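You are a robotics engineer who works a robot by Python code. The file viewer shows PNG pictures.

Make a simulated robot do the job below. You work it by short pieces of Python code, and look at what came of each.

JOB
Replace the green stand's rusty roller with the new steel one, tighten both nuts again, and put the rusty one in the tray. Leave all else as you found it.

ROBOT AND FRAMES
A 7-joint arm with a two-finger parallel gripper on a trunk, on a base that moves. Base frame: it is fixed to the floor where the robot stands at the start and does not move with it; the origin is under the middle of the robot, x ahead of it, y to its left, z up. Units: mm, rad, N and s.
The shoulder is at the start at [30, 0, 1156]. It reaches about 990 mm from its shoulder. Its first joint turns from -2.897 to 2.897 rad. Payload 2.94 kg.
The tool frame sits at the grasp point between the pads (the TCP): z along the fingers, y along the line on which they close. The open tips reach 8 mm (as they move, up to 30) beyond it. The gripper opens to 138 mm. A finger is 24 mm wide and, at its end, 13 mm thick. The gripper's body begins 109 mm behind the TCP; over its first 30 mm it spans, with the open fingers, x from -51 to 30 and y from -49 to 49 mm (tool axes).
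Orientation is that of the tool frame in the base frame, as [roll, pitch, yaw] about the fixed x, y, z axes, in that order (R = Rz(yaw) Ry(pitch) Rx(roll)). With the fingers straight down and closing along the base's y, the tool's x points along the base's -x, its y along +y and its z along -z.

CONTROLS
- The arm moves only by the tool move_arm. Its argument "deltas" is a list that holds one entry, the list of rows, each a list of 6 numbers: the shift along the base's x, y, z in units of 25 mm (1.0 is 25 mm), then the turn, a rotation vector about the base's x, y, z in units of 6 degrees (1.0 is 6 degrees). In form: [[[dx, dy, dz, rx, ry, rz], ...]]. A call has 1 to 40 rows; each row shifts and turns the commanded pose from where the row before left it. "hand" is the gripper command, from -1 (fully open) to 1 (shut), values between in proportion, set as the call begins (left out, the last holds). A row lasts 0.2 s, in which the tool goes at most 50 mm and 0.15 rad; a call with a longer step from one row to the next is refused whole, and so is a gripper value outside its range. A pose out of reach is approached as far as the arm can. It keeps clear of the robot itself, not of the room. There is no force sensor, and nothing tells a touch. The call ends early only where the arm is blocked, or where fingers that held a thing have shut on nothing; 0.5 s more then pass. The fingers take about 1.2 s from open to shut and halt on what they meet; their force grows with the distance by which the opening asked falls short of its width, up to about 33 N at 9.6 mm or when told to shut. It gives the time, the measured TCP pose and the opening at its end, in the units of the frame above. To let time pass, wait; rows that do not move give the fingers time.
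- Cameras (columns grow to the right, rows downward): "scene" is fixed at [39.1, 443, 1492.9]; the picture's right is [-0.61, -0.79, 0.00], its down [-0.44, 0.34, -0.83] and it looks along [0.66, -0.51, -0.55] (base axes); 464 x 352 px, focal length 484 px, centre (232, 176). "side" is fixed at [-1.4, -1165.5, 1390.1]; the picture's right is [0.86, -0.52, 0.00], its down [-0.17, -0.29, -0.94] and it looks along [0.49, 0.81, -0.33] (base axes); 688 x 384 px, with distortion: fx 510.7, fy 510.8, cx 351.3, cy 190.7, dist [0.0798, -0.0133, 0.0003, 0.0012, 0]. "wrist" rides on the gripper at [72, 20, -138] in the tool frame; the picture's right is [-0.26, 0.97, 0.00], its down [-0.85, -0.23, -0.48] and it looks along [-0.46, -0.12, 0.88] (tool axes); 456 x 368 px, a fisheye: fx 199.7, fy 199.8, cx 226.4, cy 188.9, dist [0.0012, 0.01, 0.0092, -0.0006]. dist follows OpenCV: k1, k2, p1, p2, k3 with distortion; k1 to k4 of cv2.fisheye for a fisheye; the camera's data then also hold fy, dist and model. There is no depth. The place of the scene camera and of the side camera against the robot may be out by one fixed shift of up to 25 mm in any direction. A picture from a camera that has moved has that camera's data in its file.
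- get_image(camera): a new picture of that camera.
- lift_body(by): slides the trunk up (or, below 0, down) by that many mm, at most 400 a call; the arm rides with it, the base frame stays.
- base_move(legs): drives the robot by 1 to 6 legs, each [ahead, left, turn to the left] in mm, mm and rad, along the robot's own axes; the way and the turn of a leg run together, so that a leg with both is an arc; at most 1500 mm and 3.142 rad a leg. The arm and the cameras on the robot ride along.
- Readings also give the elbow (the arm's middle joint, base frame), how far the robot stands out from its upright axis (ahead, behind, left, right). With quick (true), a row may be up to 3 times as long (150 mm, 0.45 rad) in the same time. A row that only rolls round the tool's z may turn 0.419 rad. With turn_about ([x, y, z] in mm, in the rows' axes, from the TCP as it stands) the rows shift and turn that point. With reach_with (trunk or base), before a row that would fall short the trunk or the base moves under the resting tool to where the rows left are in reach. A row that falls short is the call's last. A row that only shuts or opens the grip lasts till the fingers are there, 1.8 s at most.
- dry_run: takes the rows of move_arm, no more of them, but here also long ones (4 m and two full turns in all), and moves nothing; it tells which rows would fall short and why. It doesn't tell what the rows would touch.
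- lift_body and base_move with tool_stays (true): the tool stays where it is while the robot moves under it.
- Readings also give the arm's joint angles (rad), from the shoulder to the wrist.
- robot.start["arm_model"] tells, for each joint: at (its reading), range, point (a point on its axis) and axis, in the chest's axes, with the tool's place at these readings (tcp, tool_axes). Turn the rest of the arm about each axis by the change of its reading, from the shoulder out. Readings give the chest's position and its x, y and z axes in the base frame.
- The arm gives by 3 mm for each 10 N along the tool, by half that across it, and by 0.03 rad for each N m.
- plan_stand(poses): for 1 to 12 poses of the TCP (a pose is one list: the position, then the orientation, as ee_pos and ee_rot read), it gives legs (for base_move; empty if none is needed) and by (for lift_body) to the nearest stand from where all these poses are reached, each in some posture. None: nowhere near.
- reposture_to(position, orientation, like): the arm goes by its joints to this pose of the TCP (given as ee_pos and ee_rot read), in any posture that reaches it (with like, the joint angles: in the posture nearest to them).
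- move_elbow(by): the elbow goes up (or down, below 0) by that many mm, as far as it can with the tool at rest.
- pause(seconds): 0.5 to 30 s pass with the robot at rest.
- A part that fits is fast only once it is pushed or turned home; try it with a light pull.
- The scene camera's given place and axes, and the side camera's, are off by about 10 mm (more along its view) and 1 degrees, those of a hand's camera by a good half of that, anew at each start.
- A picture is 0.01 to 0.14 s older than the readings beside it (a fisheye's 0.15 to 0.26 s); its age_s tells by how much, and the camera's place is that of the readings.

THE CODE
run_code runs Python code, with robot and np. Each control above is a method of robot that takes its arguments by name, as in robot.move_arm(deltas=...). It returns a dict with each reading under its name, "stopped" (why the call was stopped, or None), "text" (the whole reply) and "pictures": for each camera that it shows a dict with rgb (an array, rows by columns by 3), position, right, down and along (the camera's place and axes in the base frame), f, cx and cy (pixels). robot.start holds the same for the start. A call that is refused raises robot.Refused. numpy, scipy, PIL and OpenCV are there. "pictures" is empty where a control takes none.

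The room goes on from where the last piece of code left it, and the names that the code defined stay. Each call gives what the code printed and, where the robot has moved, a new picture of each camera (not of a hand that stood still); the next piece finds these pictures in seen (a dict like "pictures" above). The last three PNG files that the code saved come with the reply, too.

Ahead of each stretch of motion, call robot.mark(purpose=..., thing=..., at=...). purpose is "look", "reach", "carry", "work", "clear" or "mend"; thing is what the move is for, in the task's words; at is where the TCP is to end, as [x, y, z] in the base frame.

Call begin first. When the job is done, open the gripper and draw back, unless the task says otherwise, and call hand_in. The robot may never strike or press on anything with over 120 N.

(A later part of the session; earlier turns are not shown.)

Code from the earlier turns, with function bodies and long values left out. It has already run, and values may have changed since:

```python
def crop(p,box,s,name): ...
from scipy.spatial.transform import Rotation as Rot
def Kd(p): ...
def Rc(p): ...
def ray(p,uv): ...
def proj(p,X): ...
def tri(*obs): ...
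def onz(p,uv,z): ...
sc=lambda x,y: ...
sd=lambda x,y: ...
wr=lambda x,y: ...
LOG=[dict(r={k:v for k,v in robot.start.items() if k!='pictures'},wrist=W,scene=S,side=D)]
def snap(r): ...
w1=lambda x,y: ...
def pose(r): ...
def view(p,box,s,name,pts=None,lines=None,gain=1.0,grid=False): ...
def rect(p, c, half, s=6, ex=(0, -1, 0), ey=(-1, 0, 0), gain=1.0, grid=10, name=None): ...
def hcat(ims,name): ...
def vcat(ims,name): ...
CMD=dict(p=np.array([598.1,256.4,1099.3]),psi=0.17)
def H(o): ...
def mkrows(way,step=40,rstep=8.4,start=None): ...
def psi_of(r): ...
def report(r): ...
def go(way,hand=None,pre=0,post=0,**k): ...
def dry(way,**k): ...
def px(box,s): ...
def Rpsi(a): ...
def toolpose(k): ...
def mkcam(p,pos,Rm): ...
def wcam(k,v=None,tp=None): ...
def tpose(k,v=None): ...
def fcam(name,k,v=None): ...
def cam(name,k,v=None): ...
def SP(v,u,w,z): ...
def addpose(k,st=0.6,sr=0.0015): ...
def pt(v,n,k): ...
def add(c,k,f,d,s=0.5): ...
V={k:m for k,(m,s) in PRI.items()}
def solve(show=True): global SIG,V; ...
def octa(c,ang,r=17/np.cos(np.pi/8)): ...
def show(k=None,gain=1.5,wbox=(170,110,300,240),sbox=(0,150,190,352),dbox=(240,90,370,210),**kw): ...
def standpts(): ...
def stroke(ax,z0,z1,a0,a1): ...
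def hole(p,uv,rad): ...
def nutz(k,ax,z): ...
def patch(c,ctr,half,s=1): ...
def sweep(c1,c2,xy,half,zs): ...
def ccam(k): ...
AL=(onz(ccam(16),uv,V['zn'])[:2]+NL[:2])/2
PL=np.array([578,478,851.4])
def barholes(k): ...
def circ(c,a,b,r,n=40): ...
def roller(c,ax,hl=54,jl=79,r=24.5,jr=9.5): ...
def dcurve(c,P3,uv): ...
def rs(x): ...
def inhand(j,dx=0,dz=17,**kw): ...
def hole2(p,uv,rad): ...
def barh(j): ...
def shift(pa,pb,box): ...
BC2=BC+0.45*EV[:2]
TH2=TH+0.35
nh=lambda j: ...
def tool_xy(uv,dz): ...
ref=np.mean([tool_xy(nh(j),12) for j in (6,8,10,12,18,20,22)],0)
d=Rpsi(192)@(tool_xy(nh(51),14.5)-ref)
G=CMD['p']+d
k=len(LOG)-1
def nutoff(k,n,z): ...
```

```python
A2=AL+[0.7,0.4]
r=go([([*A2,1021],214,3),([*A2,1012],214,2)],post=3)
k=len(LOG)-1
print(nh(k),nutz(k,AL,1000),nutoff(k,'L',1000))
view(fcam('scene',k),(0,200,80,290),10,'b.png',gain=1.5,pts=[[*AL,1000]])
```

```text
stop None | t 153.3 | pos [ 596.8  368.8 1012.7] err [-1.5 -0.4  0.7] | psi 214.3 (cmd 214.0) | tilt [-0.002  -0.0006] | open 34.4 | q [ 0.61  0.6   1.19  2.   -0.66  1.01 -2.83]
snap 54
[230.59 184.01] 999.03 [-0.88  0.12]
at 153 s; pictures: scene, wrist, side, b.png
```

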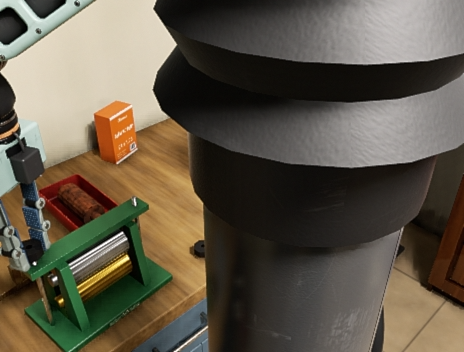

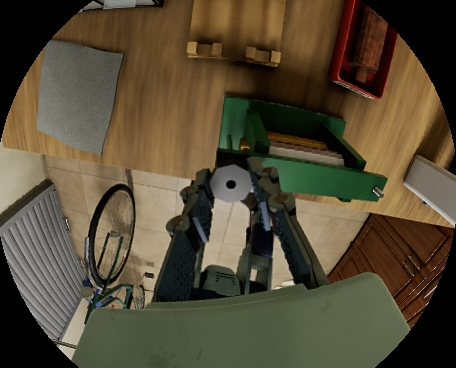

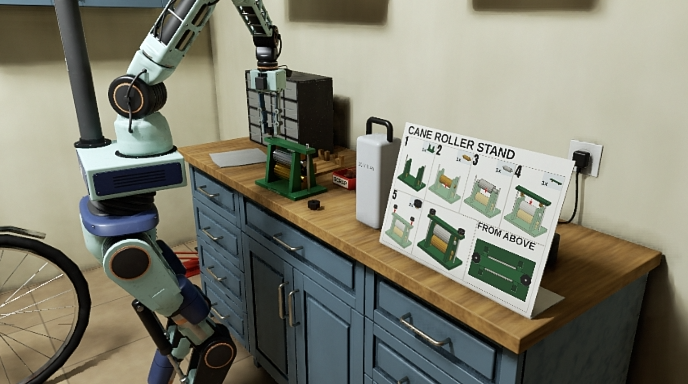

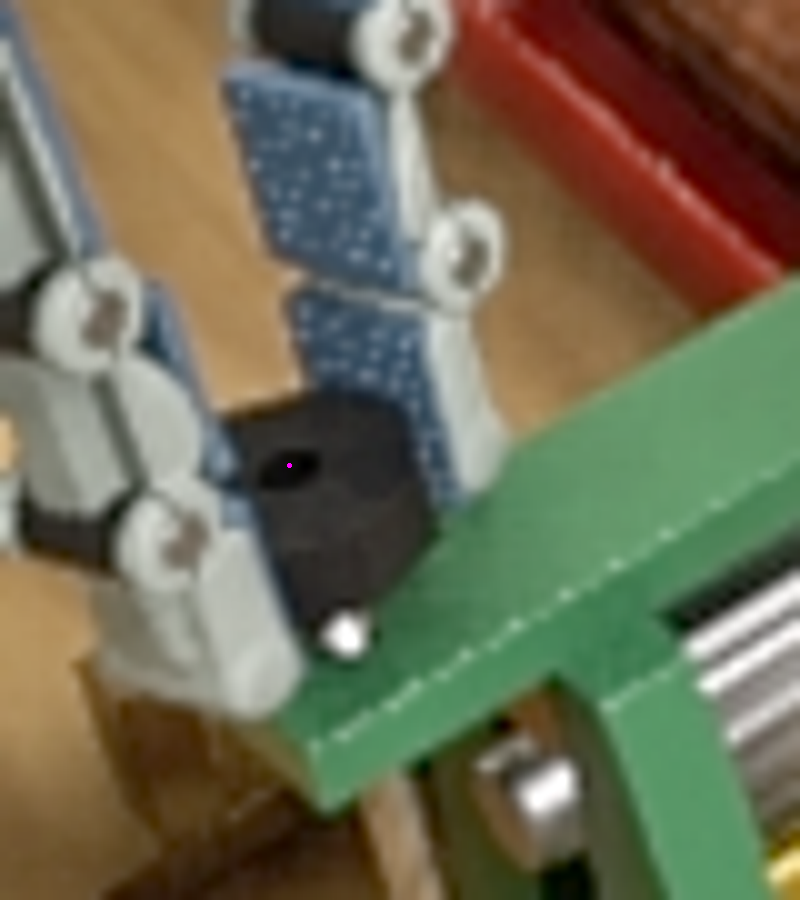

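```python
A2=AL+[0.5,0.2]
robot.mark(purpose='work',thing='left nut',at=[*A2,1003.3])
r=go([([*A2,1004.5],214,2.5)],post=2);LOG[-1]['contact']=True
k=len(LOG)-1;print(nh(k),nutz(k,AL,993))
if nutz(k,AL,993)<995:
    r=go([([*A2,1004.3],166,40,12),([*A2,1003.3],-146,40,23.9)],post=2);LOG[-1]['contact']=True
    k=len(LOG)-1;print(nh(k),nutz(k,AL,992))
def based(k): return [shift(LOG[1]['scene'],LOG[k]['scene'],b)[0] for b in ((150,265,178,290),(20,300,45,325))]
print(based(k))
view(wcam(k),(185,135,285,235),7,'a.png',gain=1.5)
view(fcam('scene',k),(0,200,80,290),10,'b.png',gain=1.5,pts=[[*AL,990]])
```

```text
stop None | t 154.6 | pos [ 598.2  368.2 1006.3] err [ 0.1 -0.8  1.8] | psi 214.1 (cmd 214.0) | tilt [-0.002  -0.0006] | open 34.4 | q [ 0.6   0.61  1.18  2.   -0.68  1.   -2.83]
snap 55
[230.58 183.98] 993.09
stop None | t 158.7 | pos [ 597.2  369.7 1004.6] err [-0.9  0.7  1.3] | psi -146.2 (cmd -146.0) | tilt [ 0.0003 -0.0005] | open 34.4 | q [-0.43  0.32 -0.13  2.    0.05  0.83  2.83]
snap 56
[230.6 183.9] 991.55
[array([ 0.01, -0.01]), array([-0.  , -0.02])]
at 159 s; pictures: scene, wrist, side, a.png, b.png
```

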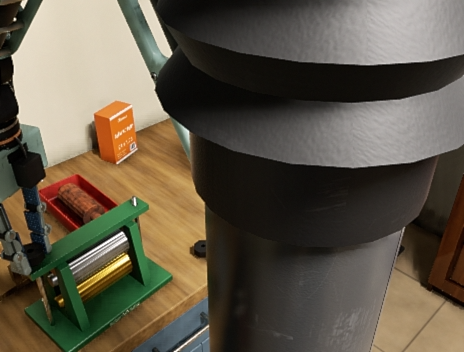

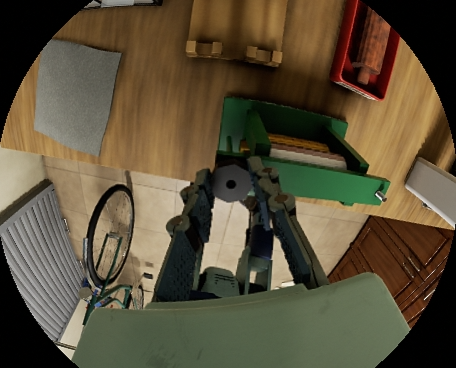

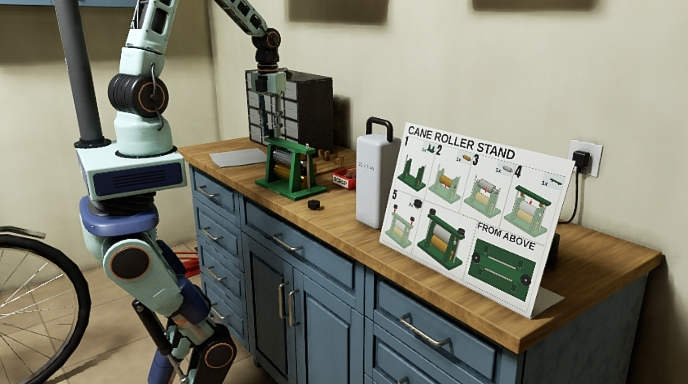

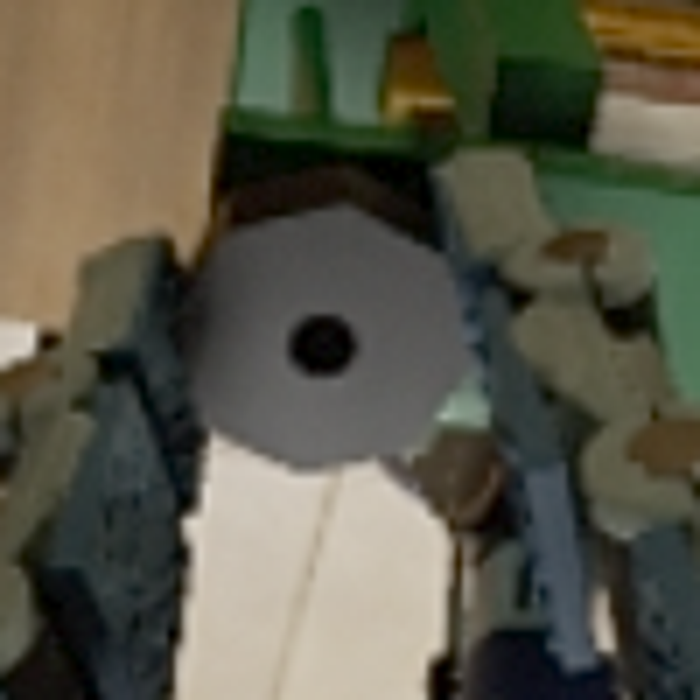

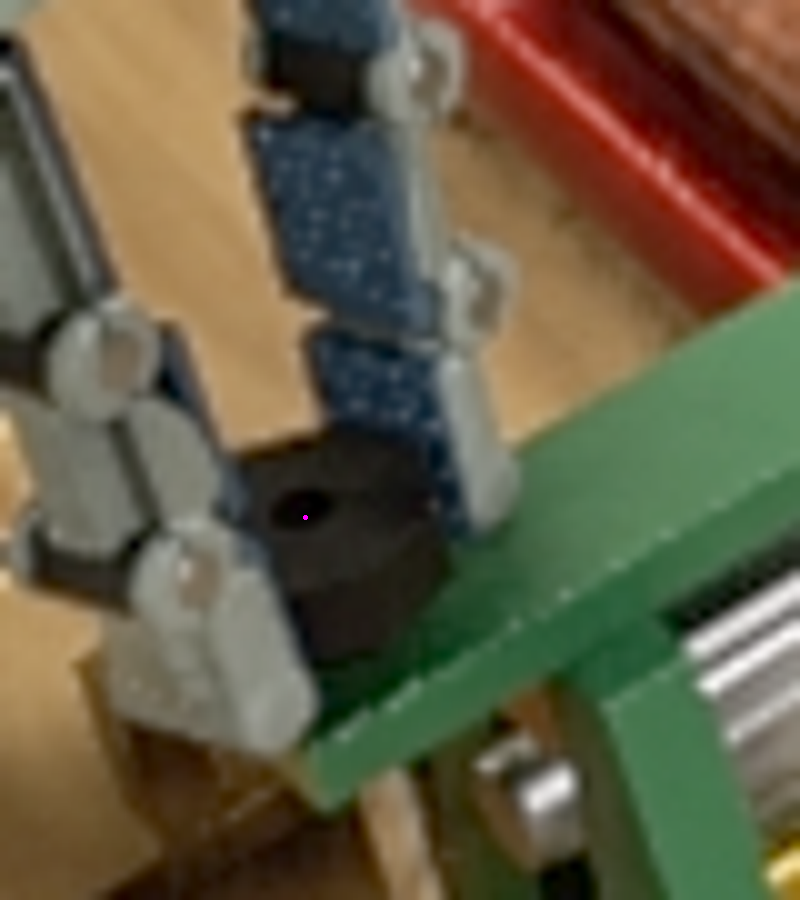

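```python
robot.mark(purpose='work',thing='left nut',at=[*AL,1002.3])
r=go([([*AL,1003.6],214,40,23.9)],hand=H(50),pre=1)
k=len(LOG)-1;print(nh(k),nutz(k,AL,992))
r=go([([*AL,1002.3],-146,40,23.9)],hand=1,pre=1,post=2);LOG[-1]['contact']=True
k=len(LOG)-1;print(nh(k),nutz(k,AL,991),based(k))
view(wcam(k),(185,135,285,235),7,'a.png',gain=1.5)
hcat([view(fcam('scene',j),(5,230,60,285),10,None,gain=1.8,pts=[[*AL,990]]) for j in (17,k)],'b.png')
```

```text
stop None | t 162.8 | pos [ 598.4  370.1 1001.6] err [ 0.8  1.3 -2. ] | psi 214.1 (cmd 214.0) | tilt [ 0.0026 -0.0038] | open 49.5 | q [ 0.59  0.6   1.16  2.   -0.68  0.99 -2.82]
snap 57
[230.46 184.72] 991.64
stop None | t 167.2 | pos [ 598.1  369.7 1001.8] err [ 0.5  0.9 -0.5] | psi -146.4 (cmd -146.0) | tilt [-0.0019 -0.0044] | open 34.7 | q [-0.44  0.32 -0.14  2.01  0.06  0.82  2.83]
snap 58
[230.7  185.06] 990.4 [array([ 0.01, -0.03]), array([-0.01, -0.04])]
at 167 s; pictures: scene, wrist, side, a.png, b.png
```

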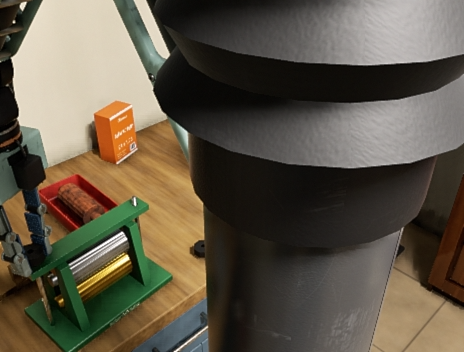

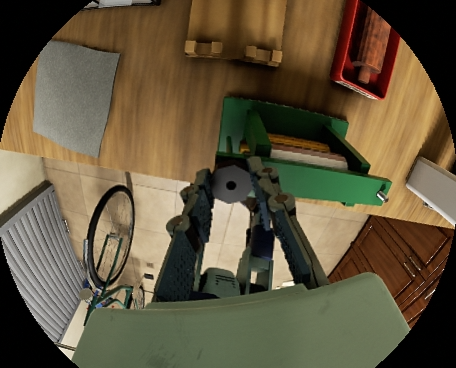

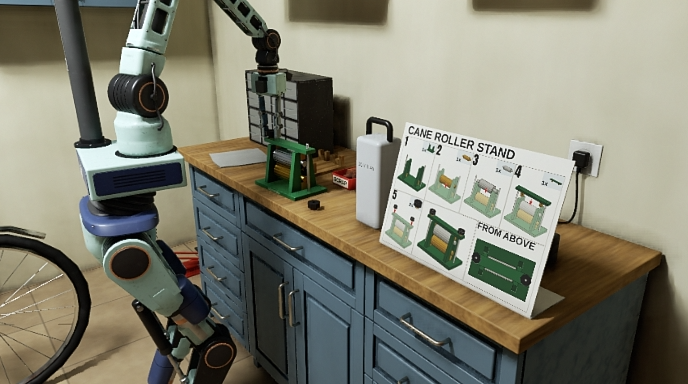

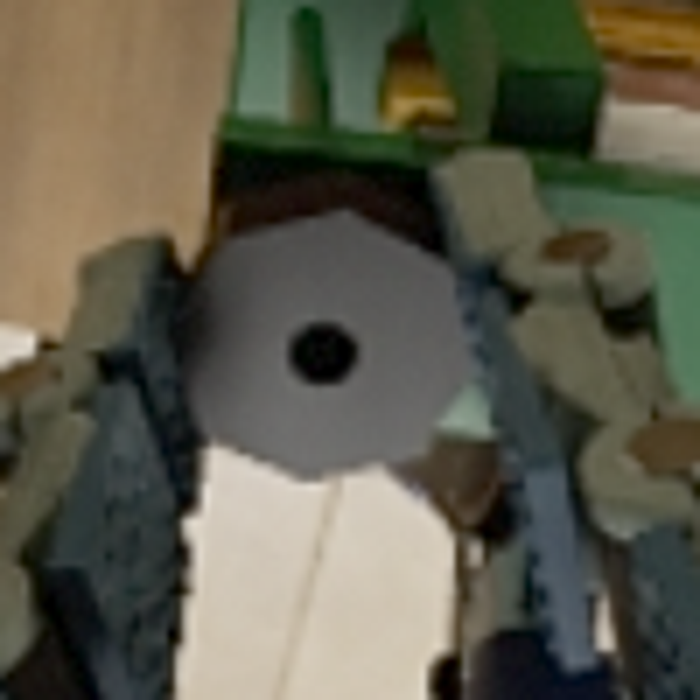

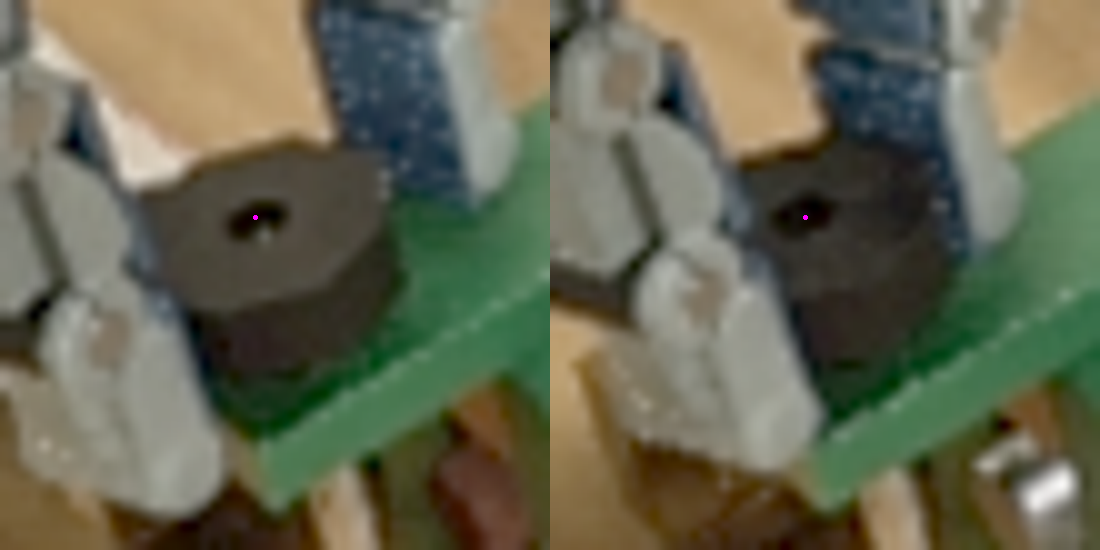

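```python
def tighten(ax,z,a0,first,step=14,amin=-140):
    r=go([([*ax,z-first/288],a0-first,40,20)],hand=1,pre=1);LOG[-1]['contact']=True
    o0=r['opening']
    while True:
        k=len(LOG)-1;e=psi_of(r)-CMD['psi'];b=np.abs(based(k)).max()
        print('   lag %.2f open %.1f base %.2f'%(e,r['opening'],b))
        if r['stopped'] or e>0.9 or r['opening']>max(o0+0.7,35.6) or r['opening']>36.2 or b>0.3 or CMD['psi']-step<amin: return r
        r=go([(CMD['p']-[0,0,step/288],CMD['psi']-step,40,step)]);LOG[-1]['contact']=True
robot.mark(purpose='work',thing='left nut',at=[*AL,1002.3])
r=go([([*AL,1003.0],214,40,23.9)],hand=H(50),pre=1)
k=len(LOG)-1;print(nh(k),nutz(k,AL,991))
r=tighten(AL,1003.0,214,80)
k=len(LOG)-1;print(nh(k),nutz(k,AL,990),based(k))
view(wcam(k),(185,135,285,235),7,'a.png',gain=1.8)
view(fcam('scene',k),(0,170,180,350),5,'b.png',gain=1.4,pts=standpts())
```

```text
stop None | t 171.7 | pos [ 597.3  369.5 1001.8] err [-0.3  0.7 -1.2] | psi 214.0 (cmd 214.0) | tilt [ 0.0031 -0.001 ] | open 49.6 | q [ 0.6   0.61  1.17  2.01 -0.68  0.98 -2.82]
snap 59
[230.33 184.07] 990.49
stop None | t 173.5 | pos [ 597.5  369.8 1001.5] err [-0.1  1.  -1.2] | psi 134.0 (cmd 134.0) | tilt [-0.0033 -0.0032] | open 34.8 | q [ 0.37  0.44  0.84  2.01 -0.42  0.88 -1.64]
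snap 60
   lag -0.01 open 34.8 base 0.18
stop None | t 174.1 | pos [ 597.6  369.9 1001.5] err [ 0.   1.1 -1.2] | psi 120.0 (cmd 120.0) | tilt [-0.0041 -0.0001] | open 34.8 | q [ 0.33  0.42  0.78  2.   -0.39  0.87 -1.43]
snap 61
   lag 0.01 open 34.8 base 0.19
stop None | t 174.7 | pos [ 597.7  369.9 1001.4] err [ 0.1  1.1 -1.2] | psi 106.1 (cmd 106.0) | tilt [-0.0047 -0.0003] | open 34.8 | q [ 0.29  0.4   0.72  2.   -0.35  0.86 -1.22]
snap 62
   lag 0.09 open 34.8 base 0.24
stop None | t 175.3 | pos [ 597.8  369.9 1001.4] err [ 0.2  1.1 -1.2] | psi 92.1 (cmd 92.0) | tilt [-0.0036 -0.0001] | open 34.8 | q [ 0.24  0.39  0.66  2.   -0.31  0.85 -1.  ]
snap 63
   lag 0.05 open 34.8 base 0.19
stop None | t 175.8 | pos [ 597.8  369.8 1001.3] err [ 0.2  1.  -1.2] | psi 78.3 (cmd 78.0) | tilt [-0.0037 -0.0003] | open 34.8 | q [ 0.2   0.38  0.61  2.   -0.28  0.85 -0.79]
snap 64
   lag 0.30 open 34.8 base 0.20
stop None | t 176.3 | pos [ 598.4  369.5 1000.6] err [ 0.8  0.7 -1.9] | psi 63.9 (cmd 64.0) | tilt [-0.0041  0.002 ] | open 34.8 | q [ 0.15  0.37  0.56  2.   -0.25  0.84 -0.57]
snap 65
   lag -0.08 open 34.8 base 0.23
stop None | t 176.9 | pos [ 598.4  369.4 1000.5] err [ 0.8  0.6 -1.9] | psi 50.0 (cmd 50.0) | tilt [-0.0035  0.003 ] | open 34.8 | q [ 0.11  0.36  0.5   2.01 -0.22  0.83 -0.35]
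snap 66
   lag -0.00 open 34.8 base 0.18
stop None | t 177.4 | pos [ 598.5  369.4 1000.5] err [ 0.9  0.6 -1.9] | psi 35.8 (cmd 36.0) | tilt [-0.0023  0.0015] | open 34.8 | q [ 0.07  0.35  0.45  2.01 -0.2   0.83 -0.13]
snap 67
   lag -0.16 open 34.8 base 0.15
stop None | t 177.9 | pos [ 598.5  369.3 1000.4] err [ 0.9  0.5 -1.9] | psi 22.2 (cmd 22.0) | tilt [-0.0027  0.0039] | open 34.8 | q [ 0.02  0.34  0.4   2.01 -0.17  0.83  0.09]
snap 68
   lag 0.21 open 34.8 base 0.14
stop None | t 178.6 | pos [ 598.5  369.2 1000.4] err [ 0.9  0.4 -1.9] | psi 8.1 (cmd 8.0) | tilt [-0.0004  0.0026] | open 34.8 | q [-0.02  0.34  0.35  2.01 -0.15  0.82  0.31]
snap 69
   lag 0.11 open 34.8 base 0.09
stop None | t 179.3 | pos [ 598.5  369.2 1000.3] err [ 0.9  0.4 -1.9] | psi -6.1 (cmd -6.0) | tilt [-0.0006  0.0037] | open 34.8 | q [-0.06  0.33  0.3   2.01 -0.13  0.82  0.54]
snap 70
   lag -0.05 open 34.8 base 0.06
stop None | t 179.9 | pos [ 598.5  369.1 1000.3] err [ 0.9  0.3 -1.9] | psi -20.0 (cmd -20.0) | tilt [0.0012 0.0034] | open 34.8 | q [-0.1   0.32  0.25  2.01 -0.1   0.82  0.76]
snap 71
   lag 0.03 open 34.8 base 0.03
stop None | t 180.4 | pos [ 598.4  369.  1000.2] err [ 0.8  0.2 -1.9] | psi -34.0 (cmd -34.0) | tilt [0.0026 0.0038] | open 34.8 | q [-0.15  0.32  0.2   2.01 -0.08  0.81  0.99]
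snap 72
   lag -0.01 open 34.8 base 0.12
stop None | t 180.9 | pos [ 598.3  369.  1000.2] err [ 0.7  0.2 -1.9] | psi -48.0 (cmd -48.0) | tilt [0.002  0.0031] | open 34.8 | q [-0.19  0.32  0.15  2.01 -0.06  0.81  1.22]
snap 73
   lag 0.01 open 34.8 base 0.05
stop None | t 181.5 | pos [ 598.3  369.  1000.1] err [ 0.7  0.2 -1.9] | psi -61.9 (cmd -62.0) | tilt [0.0036 0.0008] | open 34.8 | q [-0.23  0.32  0.1   2.01 -0.04  0.81  1.44]
snap 74
   lag 0.14 open 34.8 base 0.03
stop None | t 182.1 | pos [ 598.2  369.  1000.1] err [ 0.6  0.2 -1.9] | psi -76.0 (cmd -76.0) | tilt [0.0025 0.0006] | open 34.8 | q [-0.27  0.32  0.06  2.01 -0.03  0.81  1.67]
snap 75
   lag 0.05 open 34.8 base 0.03
stop None | t 182.6 | pos [ 598.1  369.  1000.1] err [ 0.5  0.2 -1.8] | psi -89.9 (cmd -90.0) | tilt [0.0036 0.001 ] | open 34.8 | q [-0.27  0.32  0.06  2.01 -0.03  0.81  1.92]
snap 76
   lag 0.13 open 34.8 base 0.05
stop None | t 183.3 | pos [597.9 368.7 999.7] err [ 0.3 -0.1 -2.2] | psi -104.0 (cmd -104.0) | tilt [ 0.0032 -0.0018] | open 34.8 | q [-0.31  0.32  0.01  2.01 -0.01  0.81  2.15]
snap 77
   lag -0.03 open 34.8 base 0.04
stop None | t 183.8 | pos [597.8 368.8 999.7] err [ 0.2 -0.  -2.1] | psi -117.9 (cmd -118.0) | tilt [ 0.0032 -0.0017] | open 34.8 | q [-0.35  0.32 -0.04  2.01  0.01  0.81  2.37]
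snap 78
   lag 0.05 open 34.8 base 0.03
stop None | t 184.3 | pos [597.8 368.8 999.6] err [ 0.2 -0.  -2.2] | psi -131.8 (cmd -132.0) | tilt [ 0.0034 -0.0031] | open 34.8 | q [-0.4   0.32 -0.08  2.01  0.03  0.81  2.6 ]
snap 79
   lag 0.19 open 34.8 base 0.02
[227.18 182.17] 991.02 [array([0.02, 0.  ]), array([ 0.01, -0.01])]
at 184 s; pictures: scene, wrist, side, a.png, b.png
```

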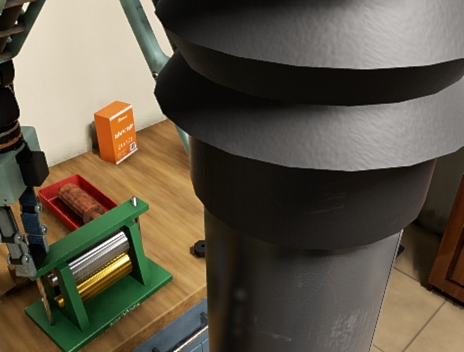

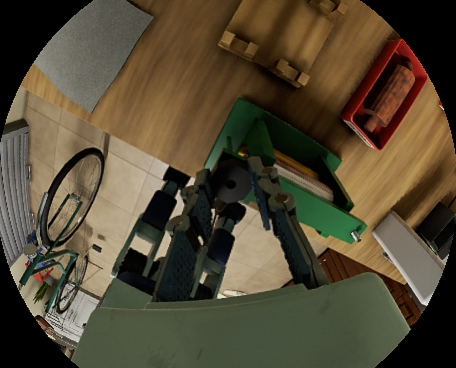

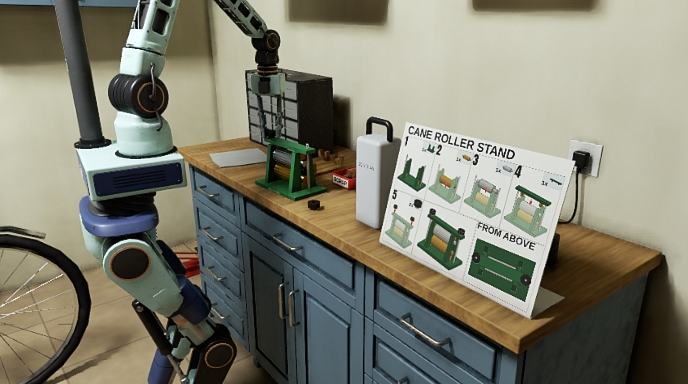

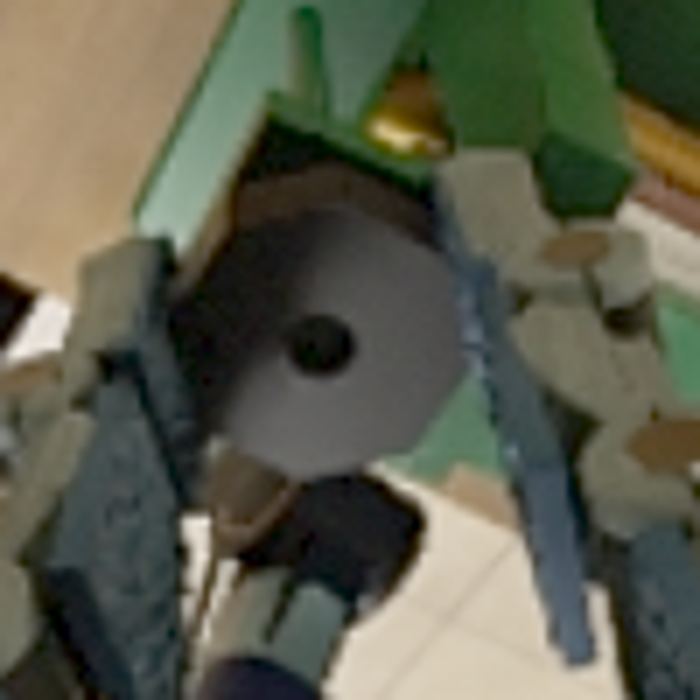

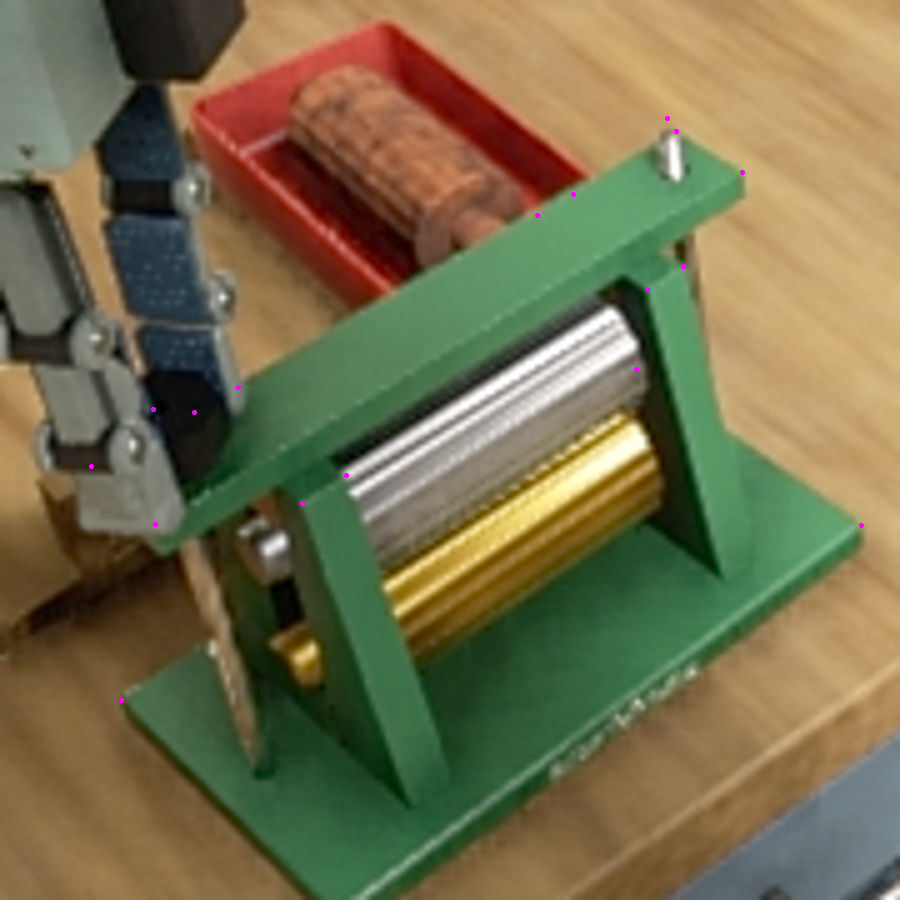

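```python
print(r['text'])
def more(step,amin,o0):
    while CMD['psi']-step>=amin:
        r=go([(CMD['p']-[0,0,step/288],CMD['psi']-step,40,step)]);LOG[-1]['contact']=True
        k=len(LOG)-1;e=psi_of(r)-CMD['psi'];b=np.abs(based(k)).max()
        print('   lag %.2f open %.1f base %.2f'%(e,r['opening'],b))
        if r['stopped'] or e>0.9 or r['opening']>o0+0.7 or b>0.3: break
    return r
r=more(12,-193,34.8)
k=len(LOG)-1;print(nh(k),nutz(k,AL,990),based(k))
view(wcam(k),(185,135,285,235),7,'a.png',gain=1.8)
view(fcam('scene',k),(0,170,180,350),5,'b.png',gain=1.4,pts=standpts())
```

```text
time: 184.3
ee_pos: [597.8, 368.8, 999.6]
ee_rot: [3.137, 0.0, 0.841]
opening: 34.8
joint angles: [-0.396, 0.318, -0.084, 2.011, 0.03, 0.813, 2.599]
elbow: [332.4, 288.4, 1485.8]
joints allow a turn about the tool's z of: [1.222, -6.283]
trunk travel left (down, up): [-377.0, 77.0]
robot x, y, heading: [164.8, 234.5, 0.006]
stands out: [517.0, 283.0, 283.0, 283.0]
chest position: [166.9, 234.0, 1156.8]
chest axes: [[1.0, 0.0029, 0.0], [-0.0029, 1.0, 0.0002], [0.0, -0.0002, 1.0]]
stop None | t 184.8 | pos [597.7 368.9 999.6] err [ 0.1  0.1 -2.2] | psi -144.1 (cmd -144.0) | tilt [ 0.0013 -0.0035] | open 34.8 | q [-0.43  0.32 -0.13  2.01  0.05  0.82  2.8 ]
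snap 80
   lag -0.08 open 34.8 base 0.06
stop None | t 185.3 | pos [597.7 368.9 999.5] err [ 0.1  0.1 -2.2] | psi -156.0 (cmd -156.0) | tilt [ 0.0004 -0.0059] | open 34.8 | q [-0.47  0.32 -0.17  2.01  0.06  0.82  2.99]
snap 81
   lag -0.05 open 34.8 base 0.06
stop None | t 186.0 | pos [597.8 369.  999.5] err [ 0.2  0.2 -2.2] | psi -168.0 (cmd -168.0) | tilt [-0.001  -0.0049] | open 34.8 | q [-0.84  0.38 -0.61  2.01  0.28  0.84  3.01]
snap 82
   lag -0.02 open 34.8 base 0.15
stop None | t 186.6 | pos [597.8 369.  999.5] err [ 0.2  0.2 -2.1] | psi -179.8 (cmd -180.0) | tilt [-0.001  -0.0016] | open 34.8 | q [-1.11  0.49 -0.97  2.01  0.51  0.91  3.01]
snap 83
   lag 0.23 open 34.8 base 0.21
stop None | t 187.2 | pos [597.8 369.  999.6] err [ 0.2  0.2 -2. ] | psi -191.9 (cmd -192.0) | tilt [-0.0001 -0.0006] | open 34.8 | q [-1.28  0.68 -1.25  2.01  0.76  1.04  3.01]
snap 84
   lag 0.14 open 34.8 base 7.08
[230.25 184.97] 989.48 [array([-7.08,  5.36]), array([ 0.02, -0.02])]
at 187 s; pictures: scene, wrist, side, a.png, b.png
```

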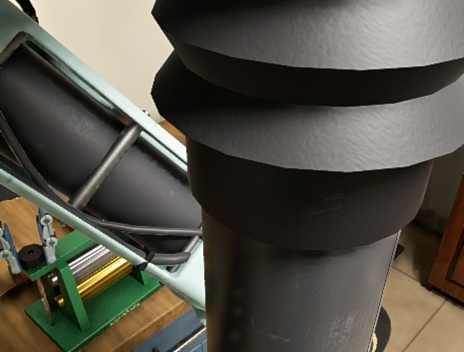

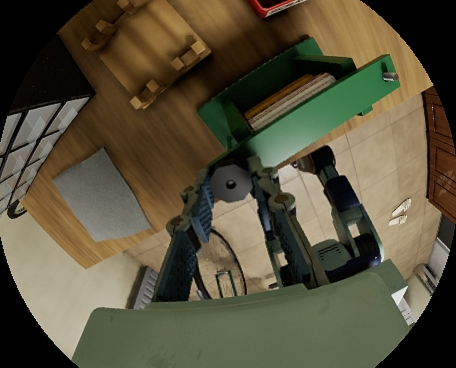

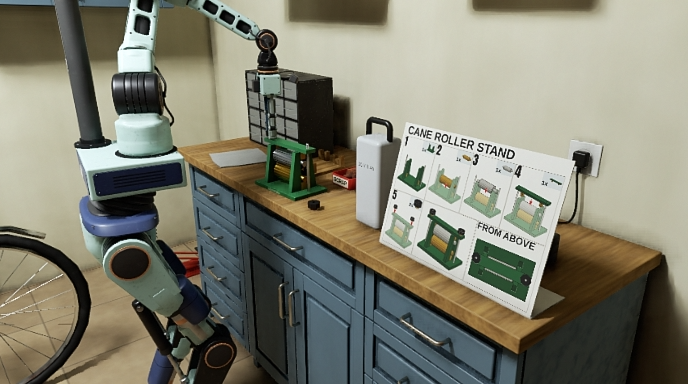

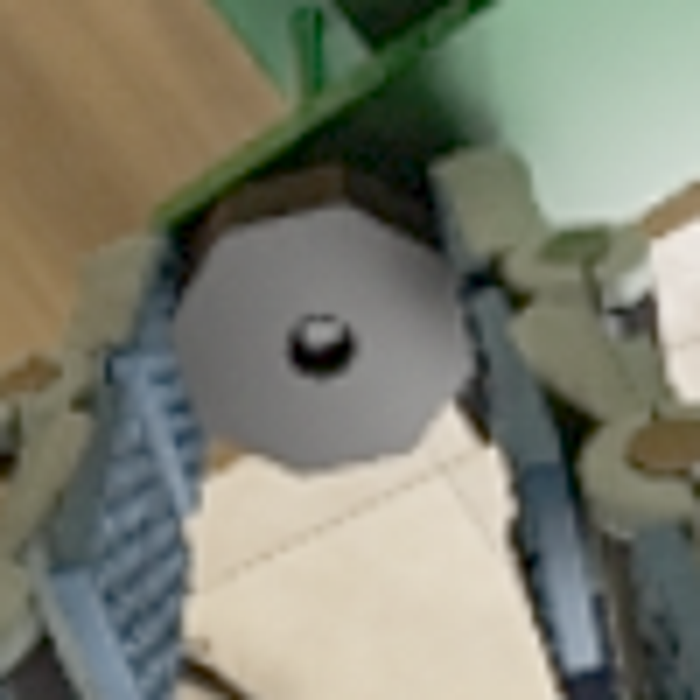

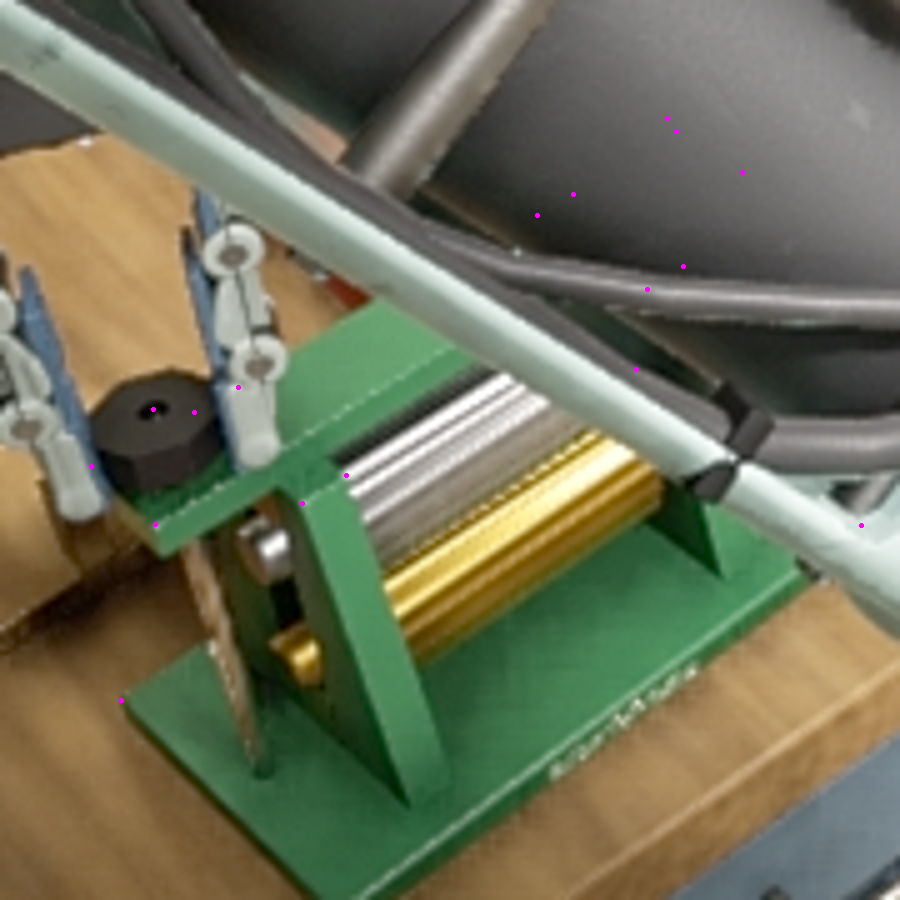

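```python
AM=robot.start['arm_model']
def fk(q):
    p=np.array(AM['tcp'],float);R=np.array(AM['tool_axes'],float).T
    for i in reversed(range(7)):
        ax=np.array(AM['axis'][i]);Q=Rot.from_rotvec(ax/np.linalg.norm(ax)*(q[i]-AM['at'][i])).as_matrix();o=np.array(AM['point'][i])
        p=o+Q@(p-o);R=Q@R
    Z=Rot.from_euler('z',0.0029).as_matrix()
    return Z@p+[166.3,235,1156.4],Z@R
def fkrep(k):
    p,R=fk(LOG[k]['r']['joint angles']);c,a=LOG[k]['cmd'];ps=np.degrees(np.arctan2(R[1,1],R[0,1]))-90
    return p,(ps-a+180)%360-180
for k in list(range(2,13))+list(range(16,24))+list(range(53,85)):
    p,l=fkrep(k);print(k,round(LOG[k]['cmd'][1]),p.round(1),(p-LOG[k]['cmd'][0]).round(1),'lag %.2f'%l,LOG[k]['r']['opening'],LOG[k]['r']['chest position'])
hcat([view(wcam(j),(210,165,250,205),12,None,gain=1.8) for j in (17,84)],'a.png')
hcat([view(fcam('scene',j),(5,230,60,285),10,None,gain=1.8,pts=[[*AL,990]]) for j in (16,84)],'b.png')
```

```text
2 -147 [ 638.1  186.  1044.6] [ 0.7 -0.3 -0.4] lag -0.10 57.4 [166.3, 235.0, 1156.4]
3 -147 [ 636.8  185.3 1001.2] [-0.2  0.3 -0.3] lag 0.15 57.4 [166.3, 234.9, 1156.5]
4 -147 [ 636.8  185.3 1001.2] [-0.2  0.3 -0.3] lag 0.15 35.4 [166.3, 235.0, 1156.4]
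5 -57 [ 637.8  185.1 1001.6] [0.8 0.1 0.1] lag 0.07 35.4 [166.4, 234.9, 1156.4]
6 168 [ 636.8  185.7 1002.3] [-0.1  0.7 -1.2] lag 0.28 35.4 [166.3, 235.1, 1156.4]
7 -192 [ 636.6  184.7 1002.5] [-0.4 -0.3  0.1] lag -0.47 50.1 [166.4, 234.9, 1156.4]
8 168 [ 636.8  186.  1003.9] [-0.2  1.  -1.5] lag 0.04 34.9 [166.7, 234.9, 1156.4]
9 -192 [ 637.3  184.9 1003.7] [ 0.3 -0.1 -0.1] lag -0.08 49.9 [166.4, 235.0, 1156.4]
10 168 [ 637.5  185.4 1006.2] [ 0.5  0.4 -1. ] lag 0.14 35.2 [166.7, 234.9, 1156.4]
11 -192 [ 637.1  185.7 1005.3] [0.1 0.7 0.3] lag -0.11 50.0 [166.4, 234.9, 1156.6]
12 168 [ 637.   184.9 1008.7] [-0.  -0.1  0.4] lag 0.10 35.3 [166.4, 234.9, 1156.6]
16 -148 [ 598.2  369.3 1030.1] [0.4 0.9 0.1] lag 0.21 54.2 [166.0, 234.8, 1156.6]
17 -146 [ 597.7  369.  1001.8] [0.1 0.2 0.3] lag 0.10 54.2 [166.4, 235.0, 1156.6]
18 214 [ 598.   369.9 1003.9] [0.4 1.  1.3] lag 0.28 34.8 [166.6, 234.7, 1155.1]
19 -146 [ 598.   370.2 1004.1] [0.4 1.4 1.5] lag -0.14 49.6 [166.5, 234.5, 1155.1]
20 214 [ 597.8  369.6 1003.9] [0.2 0.8 0.1] lag -0.01 34.8 [167.3, 233.6, 1156.8]
21 -146 [ 597.8  368.8 1004.6] [ 0.3 -0.   0.7] lag -0.19 49.7 [167.8, 234.6, 1156.4]
22 214 [ 598.4  369.  1007.8] [0.8 0.1 0.7] lag 0.04 35.0 [167.9, 234.6, 1156.7]
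23 210 [ 598.2  369.1 1040.9] [0.6 0.2 0.9] lag -0.10 35.0 [168.0, 234.6, 1156.5]
53 214 [ 597.9  369.2 1023.1] [0.3 0.3 0.1] lag 0.29 34.4 [166.5, 233.6, 1156.6]
54 214 [ 597.4  370.  1011. ] [-0.9  0.8 -1. ] lag 0.23 34.4 [166.5, 233.6, 1156.6]
55 214 [ 597.9  370.2 1005. ] [-0.2  1.2  0.5] lag 0.26 34.4 [166.4, 233.5, 1156.6]
56 -146 [ 597.7  369.5 1003.5] [-0.3  0.5  0.2] lag -0.05 34.4 [166.4, 233.3, 1156.4]
57 214 [ 598.4  370.1 1002.8] [ 0.8  1.3 -0.8] lag 0.14 49.5 [166.4, 233.8, 1156.2]
58 -146 [ 597.5  369.7 1000.8] [-0.1  0.9 -1.5] lag -0.31 34.7 [166.5, 233.6, 1156.4]
59 214 [ 597.1  369.5 1001. ] [-0.5  0.7 -2. ] lag -0.05 49.6 [166.5, 233.6, 1156.5]
60 134 [ 597.   369.3 1000.5] [-0.6  0.5 -2.2] lag -0.13 34.8 [166.5, 233.6, 1156.4]
61 120 [ 598.2  369.2 1001. ] [ 0.6  0.4 -1.7] lag -0.03 34.8 [166.5, 233.6, 1156.4]
62 106 [ 597.7  370.2 1001. ] [ 0.1  1.4 -1.6] lag 0.13 34.8 [166.5, 233.6, 1156.5]
63 92 [ 597.5  369.9 1000.7] [-0.1  1.1 -1.9] lag 0.01 34.8 [166.4, 233.7, 1156.5]
64 78 [ 597.5  370.3 1000.7] [-0.1  1.5 -1.9] lag 0.22 34.8 [166.4, 233.7, 1156.5]
65 64 [ 597.9  369.3 1000.3] [ 0.3  0.5 -2.2] lag -0.17 34.8 [166.5, 233.6, 1156.4]
66 50 [ 597.4  369.8 1000.5] [-0.1  1.  -1.9] lag 0.13 34.8 [166.5, 233.6, 1156.5]
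67 36 [ 597.5  370.2 1000.2] [-0.1  1.4 -2.2] lag -0.00 34.8 [166.4, 233.7, 1156.5]
68 22 [596.7 369.8 999.8] [-0.9  1.  -2.5] lag 0.30 34.8 [166.5, 233.5, 1156.5]
69 8 [ 598.   369.5 1000.3] [ 0.4  0.7 -2. ] lag 0.09 34.8 [166.5, 233.6, 1156.5]
70 -6 [597.4 369.3 999.9] [-0.2  0.5 -2.3] lag 0.11 34.8 [166.4, 233.7, 1156.5]
71 -20 [ 597.7  369.5 1000.4] [ 0.1  0.7 -1.8] lag 0.09 34.8 [166.7, 233.4, 1156.5]
72 -34 [ 597.9  369.4 1000.5] [ 0.3  0.6 -1.6] lag 0.00 34.8 [166.6, 233.5, 1156.5]
73 -48 [ 598.1  369.4 1000.4] [ 0.5  0.6 -1.7] lag 0.10 34.8 [166.6, 233.4, 1156.5]
74 -62 [ 597.9  369.1 1000.1] [ 0.3  0.3 -1.9] lag 0.07 34.8 [166.5, 233.6, 1156.5]
75 -76 [ 597.5  369.1 1000. ] [-0.1  0.3 -2. ] lag 0.03 34.8 [166.7, 233.4, 1156.5]
76 -90 [ 597.3  369.5 1000.6] [-0.3  0.7 -1.4] lag 0.01 34.8 [167.0, 233.8, 1156.8]
77 -104 [ 597.4  368.5 1000.4] [-0.2 -0.3 -1.5] lag -0.07 34.8 [166.7, 233.9, 1156.9]
78 -118 [ 597.8  369.  1000.7] [ 0.2  0.2 -1.1] lag 0.03 34.8 [166.7, 233.8, 1156.8]
79 -132 [ 597.3  369.4 1000.2] [-0.3  0.6 -1.6] lag 0.20 34.8 [166.9, 234.0, 1156.8]
80 -144 [ 596.8  369.3 1000.3] [-0.8  0.5 -1.5] lag 0.07 34.8 [166.9, 233.9, 1156.8]
81 -156 [ 596.6  368.7 1000.1] [-1.  -0.1 -1.6] lag -0.08 34.8 [167.0, 234.1, 1156.8]
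82 -168 [ 597.6  369.6 1000.7] [-0.   0.8 -1. ] lag 0.11 34.8 [166.8, 234.1, 1156.8]
83 -180 [ 597.1  370.1 1000.5] [-0.5  1.3 -1.1] lag 0.33 34.8 [167.0, 234.0, 1156.9]
84 -192 [ 597.1  368.9 1000.7] [-0.5  0.1 -0.9] lag 0.05 34.8 [167.1, 234.1, 1156.9]
at 187 s; pictures: a.png, b.png
```

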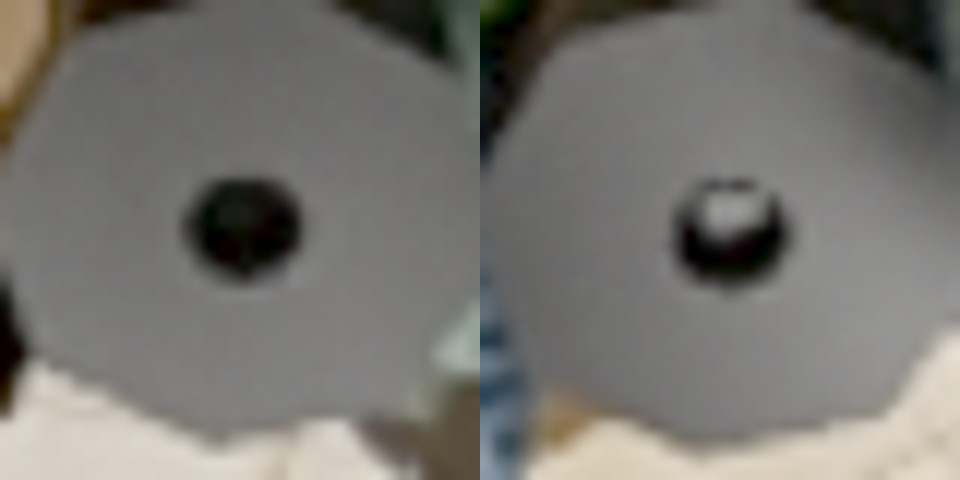

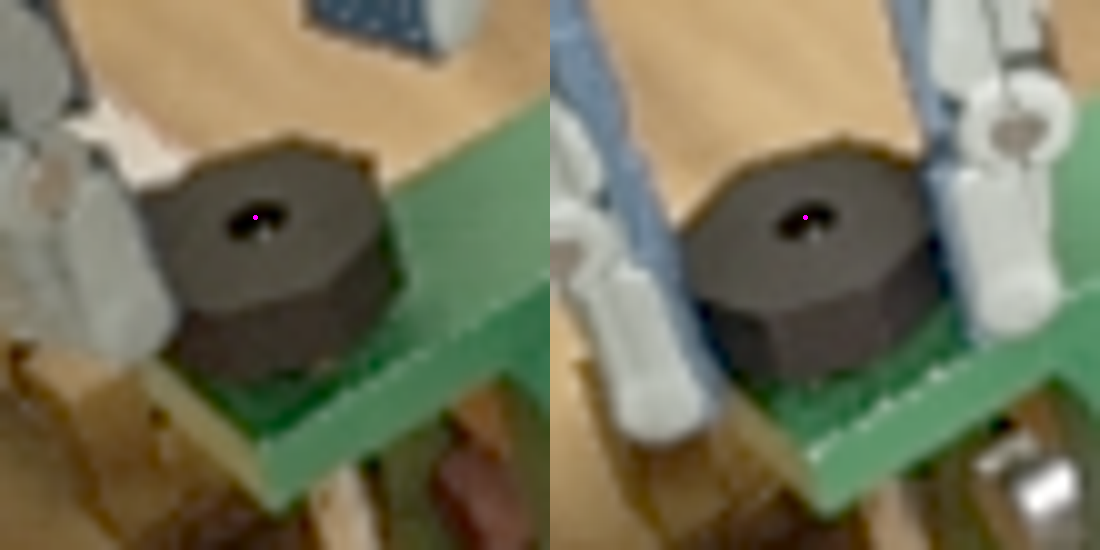

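```python
ks=(1,16,17,19,21,57,59,83,84)
print([(j,nutz(j,AL,990)) for j in ks])
cs_=fcam('scene',1);dz=proj(cs_,[*AL,991])[0]-proj(cs_,[*AL,990])[0];print(dz)
for j in ks:
    o=[]
    for b in ((25,248,37,257),(28,262,42,271)):
        try:s,cc=shift(LOG[1]['scene'],LOG[j]['scene'],b);o.append((s,cc,round(s@dz/(dz@dz),2)))
        except Exception as ex:o.append(None)
    print(j,o)
vcat([hcat([view(fcam('scene',j),(12,238,50,276),8,None,gain=2.2) for j in row],None) for row in ((1,19,21,57),(59,82,83,84))],'a.png')
vcat([hcat([view(wcam(j),(200,150,260,210),4,None,gain=2.0) for j in row],None) for row in (range(60,65),range(65,70),range(70,75),range(75,80),range(80,85))],'b.png')
```

```text
[(1, np.float64(989.59)), (16, np.float64(989.5)), (17, np.float64(989.53)), (19, np.float64(990.45)), (21, np.float64(991.59)), (57, np.float64(991.64)), (59, np.float64(990.49)), (83, np.float64(989.48)), (84, np.float64(989.48))]
[-0.16089056 -0.5181619 ]
1 [(array([0., 0.]), 1.0, np.float64(0.0)), (array([0., 0.]), 1.0, np.float64(0.0))]
16 [(array([-0.06,  0.08]), 0.988, np.float64(-0.11)), (array([-0.64,  1.05]), 0.96, np.float64(-1.5))]
17 [(array([-0.01,  0.04]), 0.987, np.float64(-0.06)), (array([-1.08,  1.26]), 0.948, np.float64(-1.63))]
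19 [(array([-0.25, -0.35]), 0.954, np.float64(0.75)), (array([-0.52,  0.88]), 0.955, np.float64(-1.26))]
21 [(array([-0.3 , -0.95]), 0.961, np.float64(1.84)), (array([-0.42,  0.82]), 0.956, np.float64(-1.21))]
57 [(array([-0.25, -1.04]), 0.97, np.float64(1.97)), (array([ 1.11, -0.43]), 0.94, np.float64(0.15))]
59 [(array([-0.26, -0.38]), 0.961, np.float64(0.81)), (array([ 1.64, -0.89]), 0.95, np.float64(0.67))]
83 [(array([-0.09,  0.11]), 0.989, np.float64(-0.14)), (array([-0.52,  1.  ]), 0.937, np.float64(-1.48))]
84 [(array([-0.  ,  0.07]), 0.984, np.float64(-0.12)), (array([-0.37,  0.54]), 0.969, np.float64(-0.75))]
at 187 s; pictures: a.png, b.png
```

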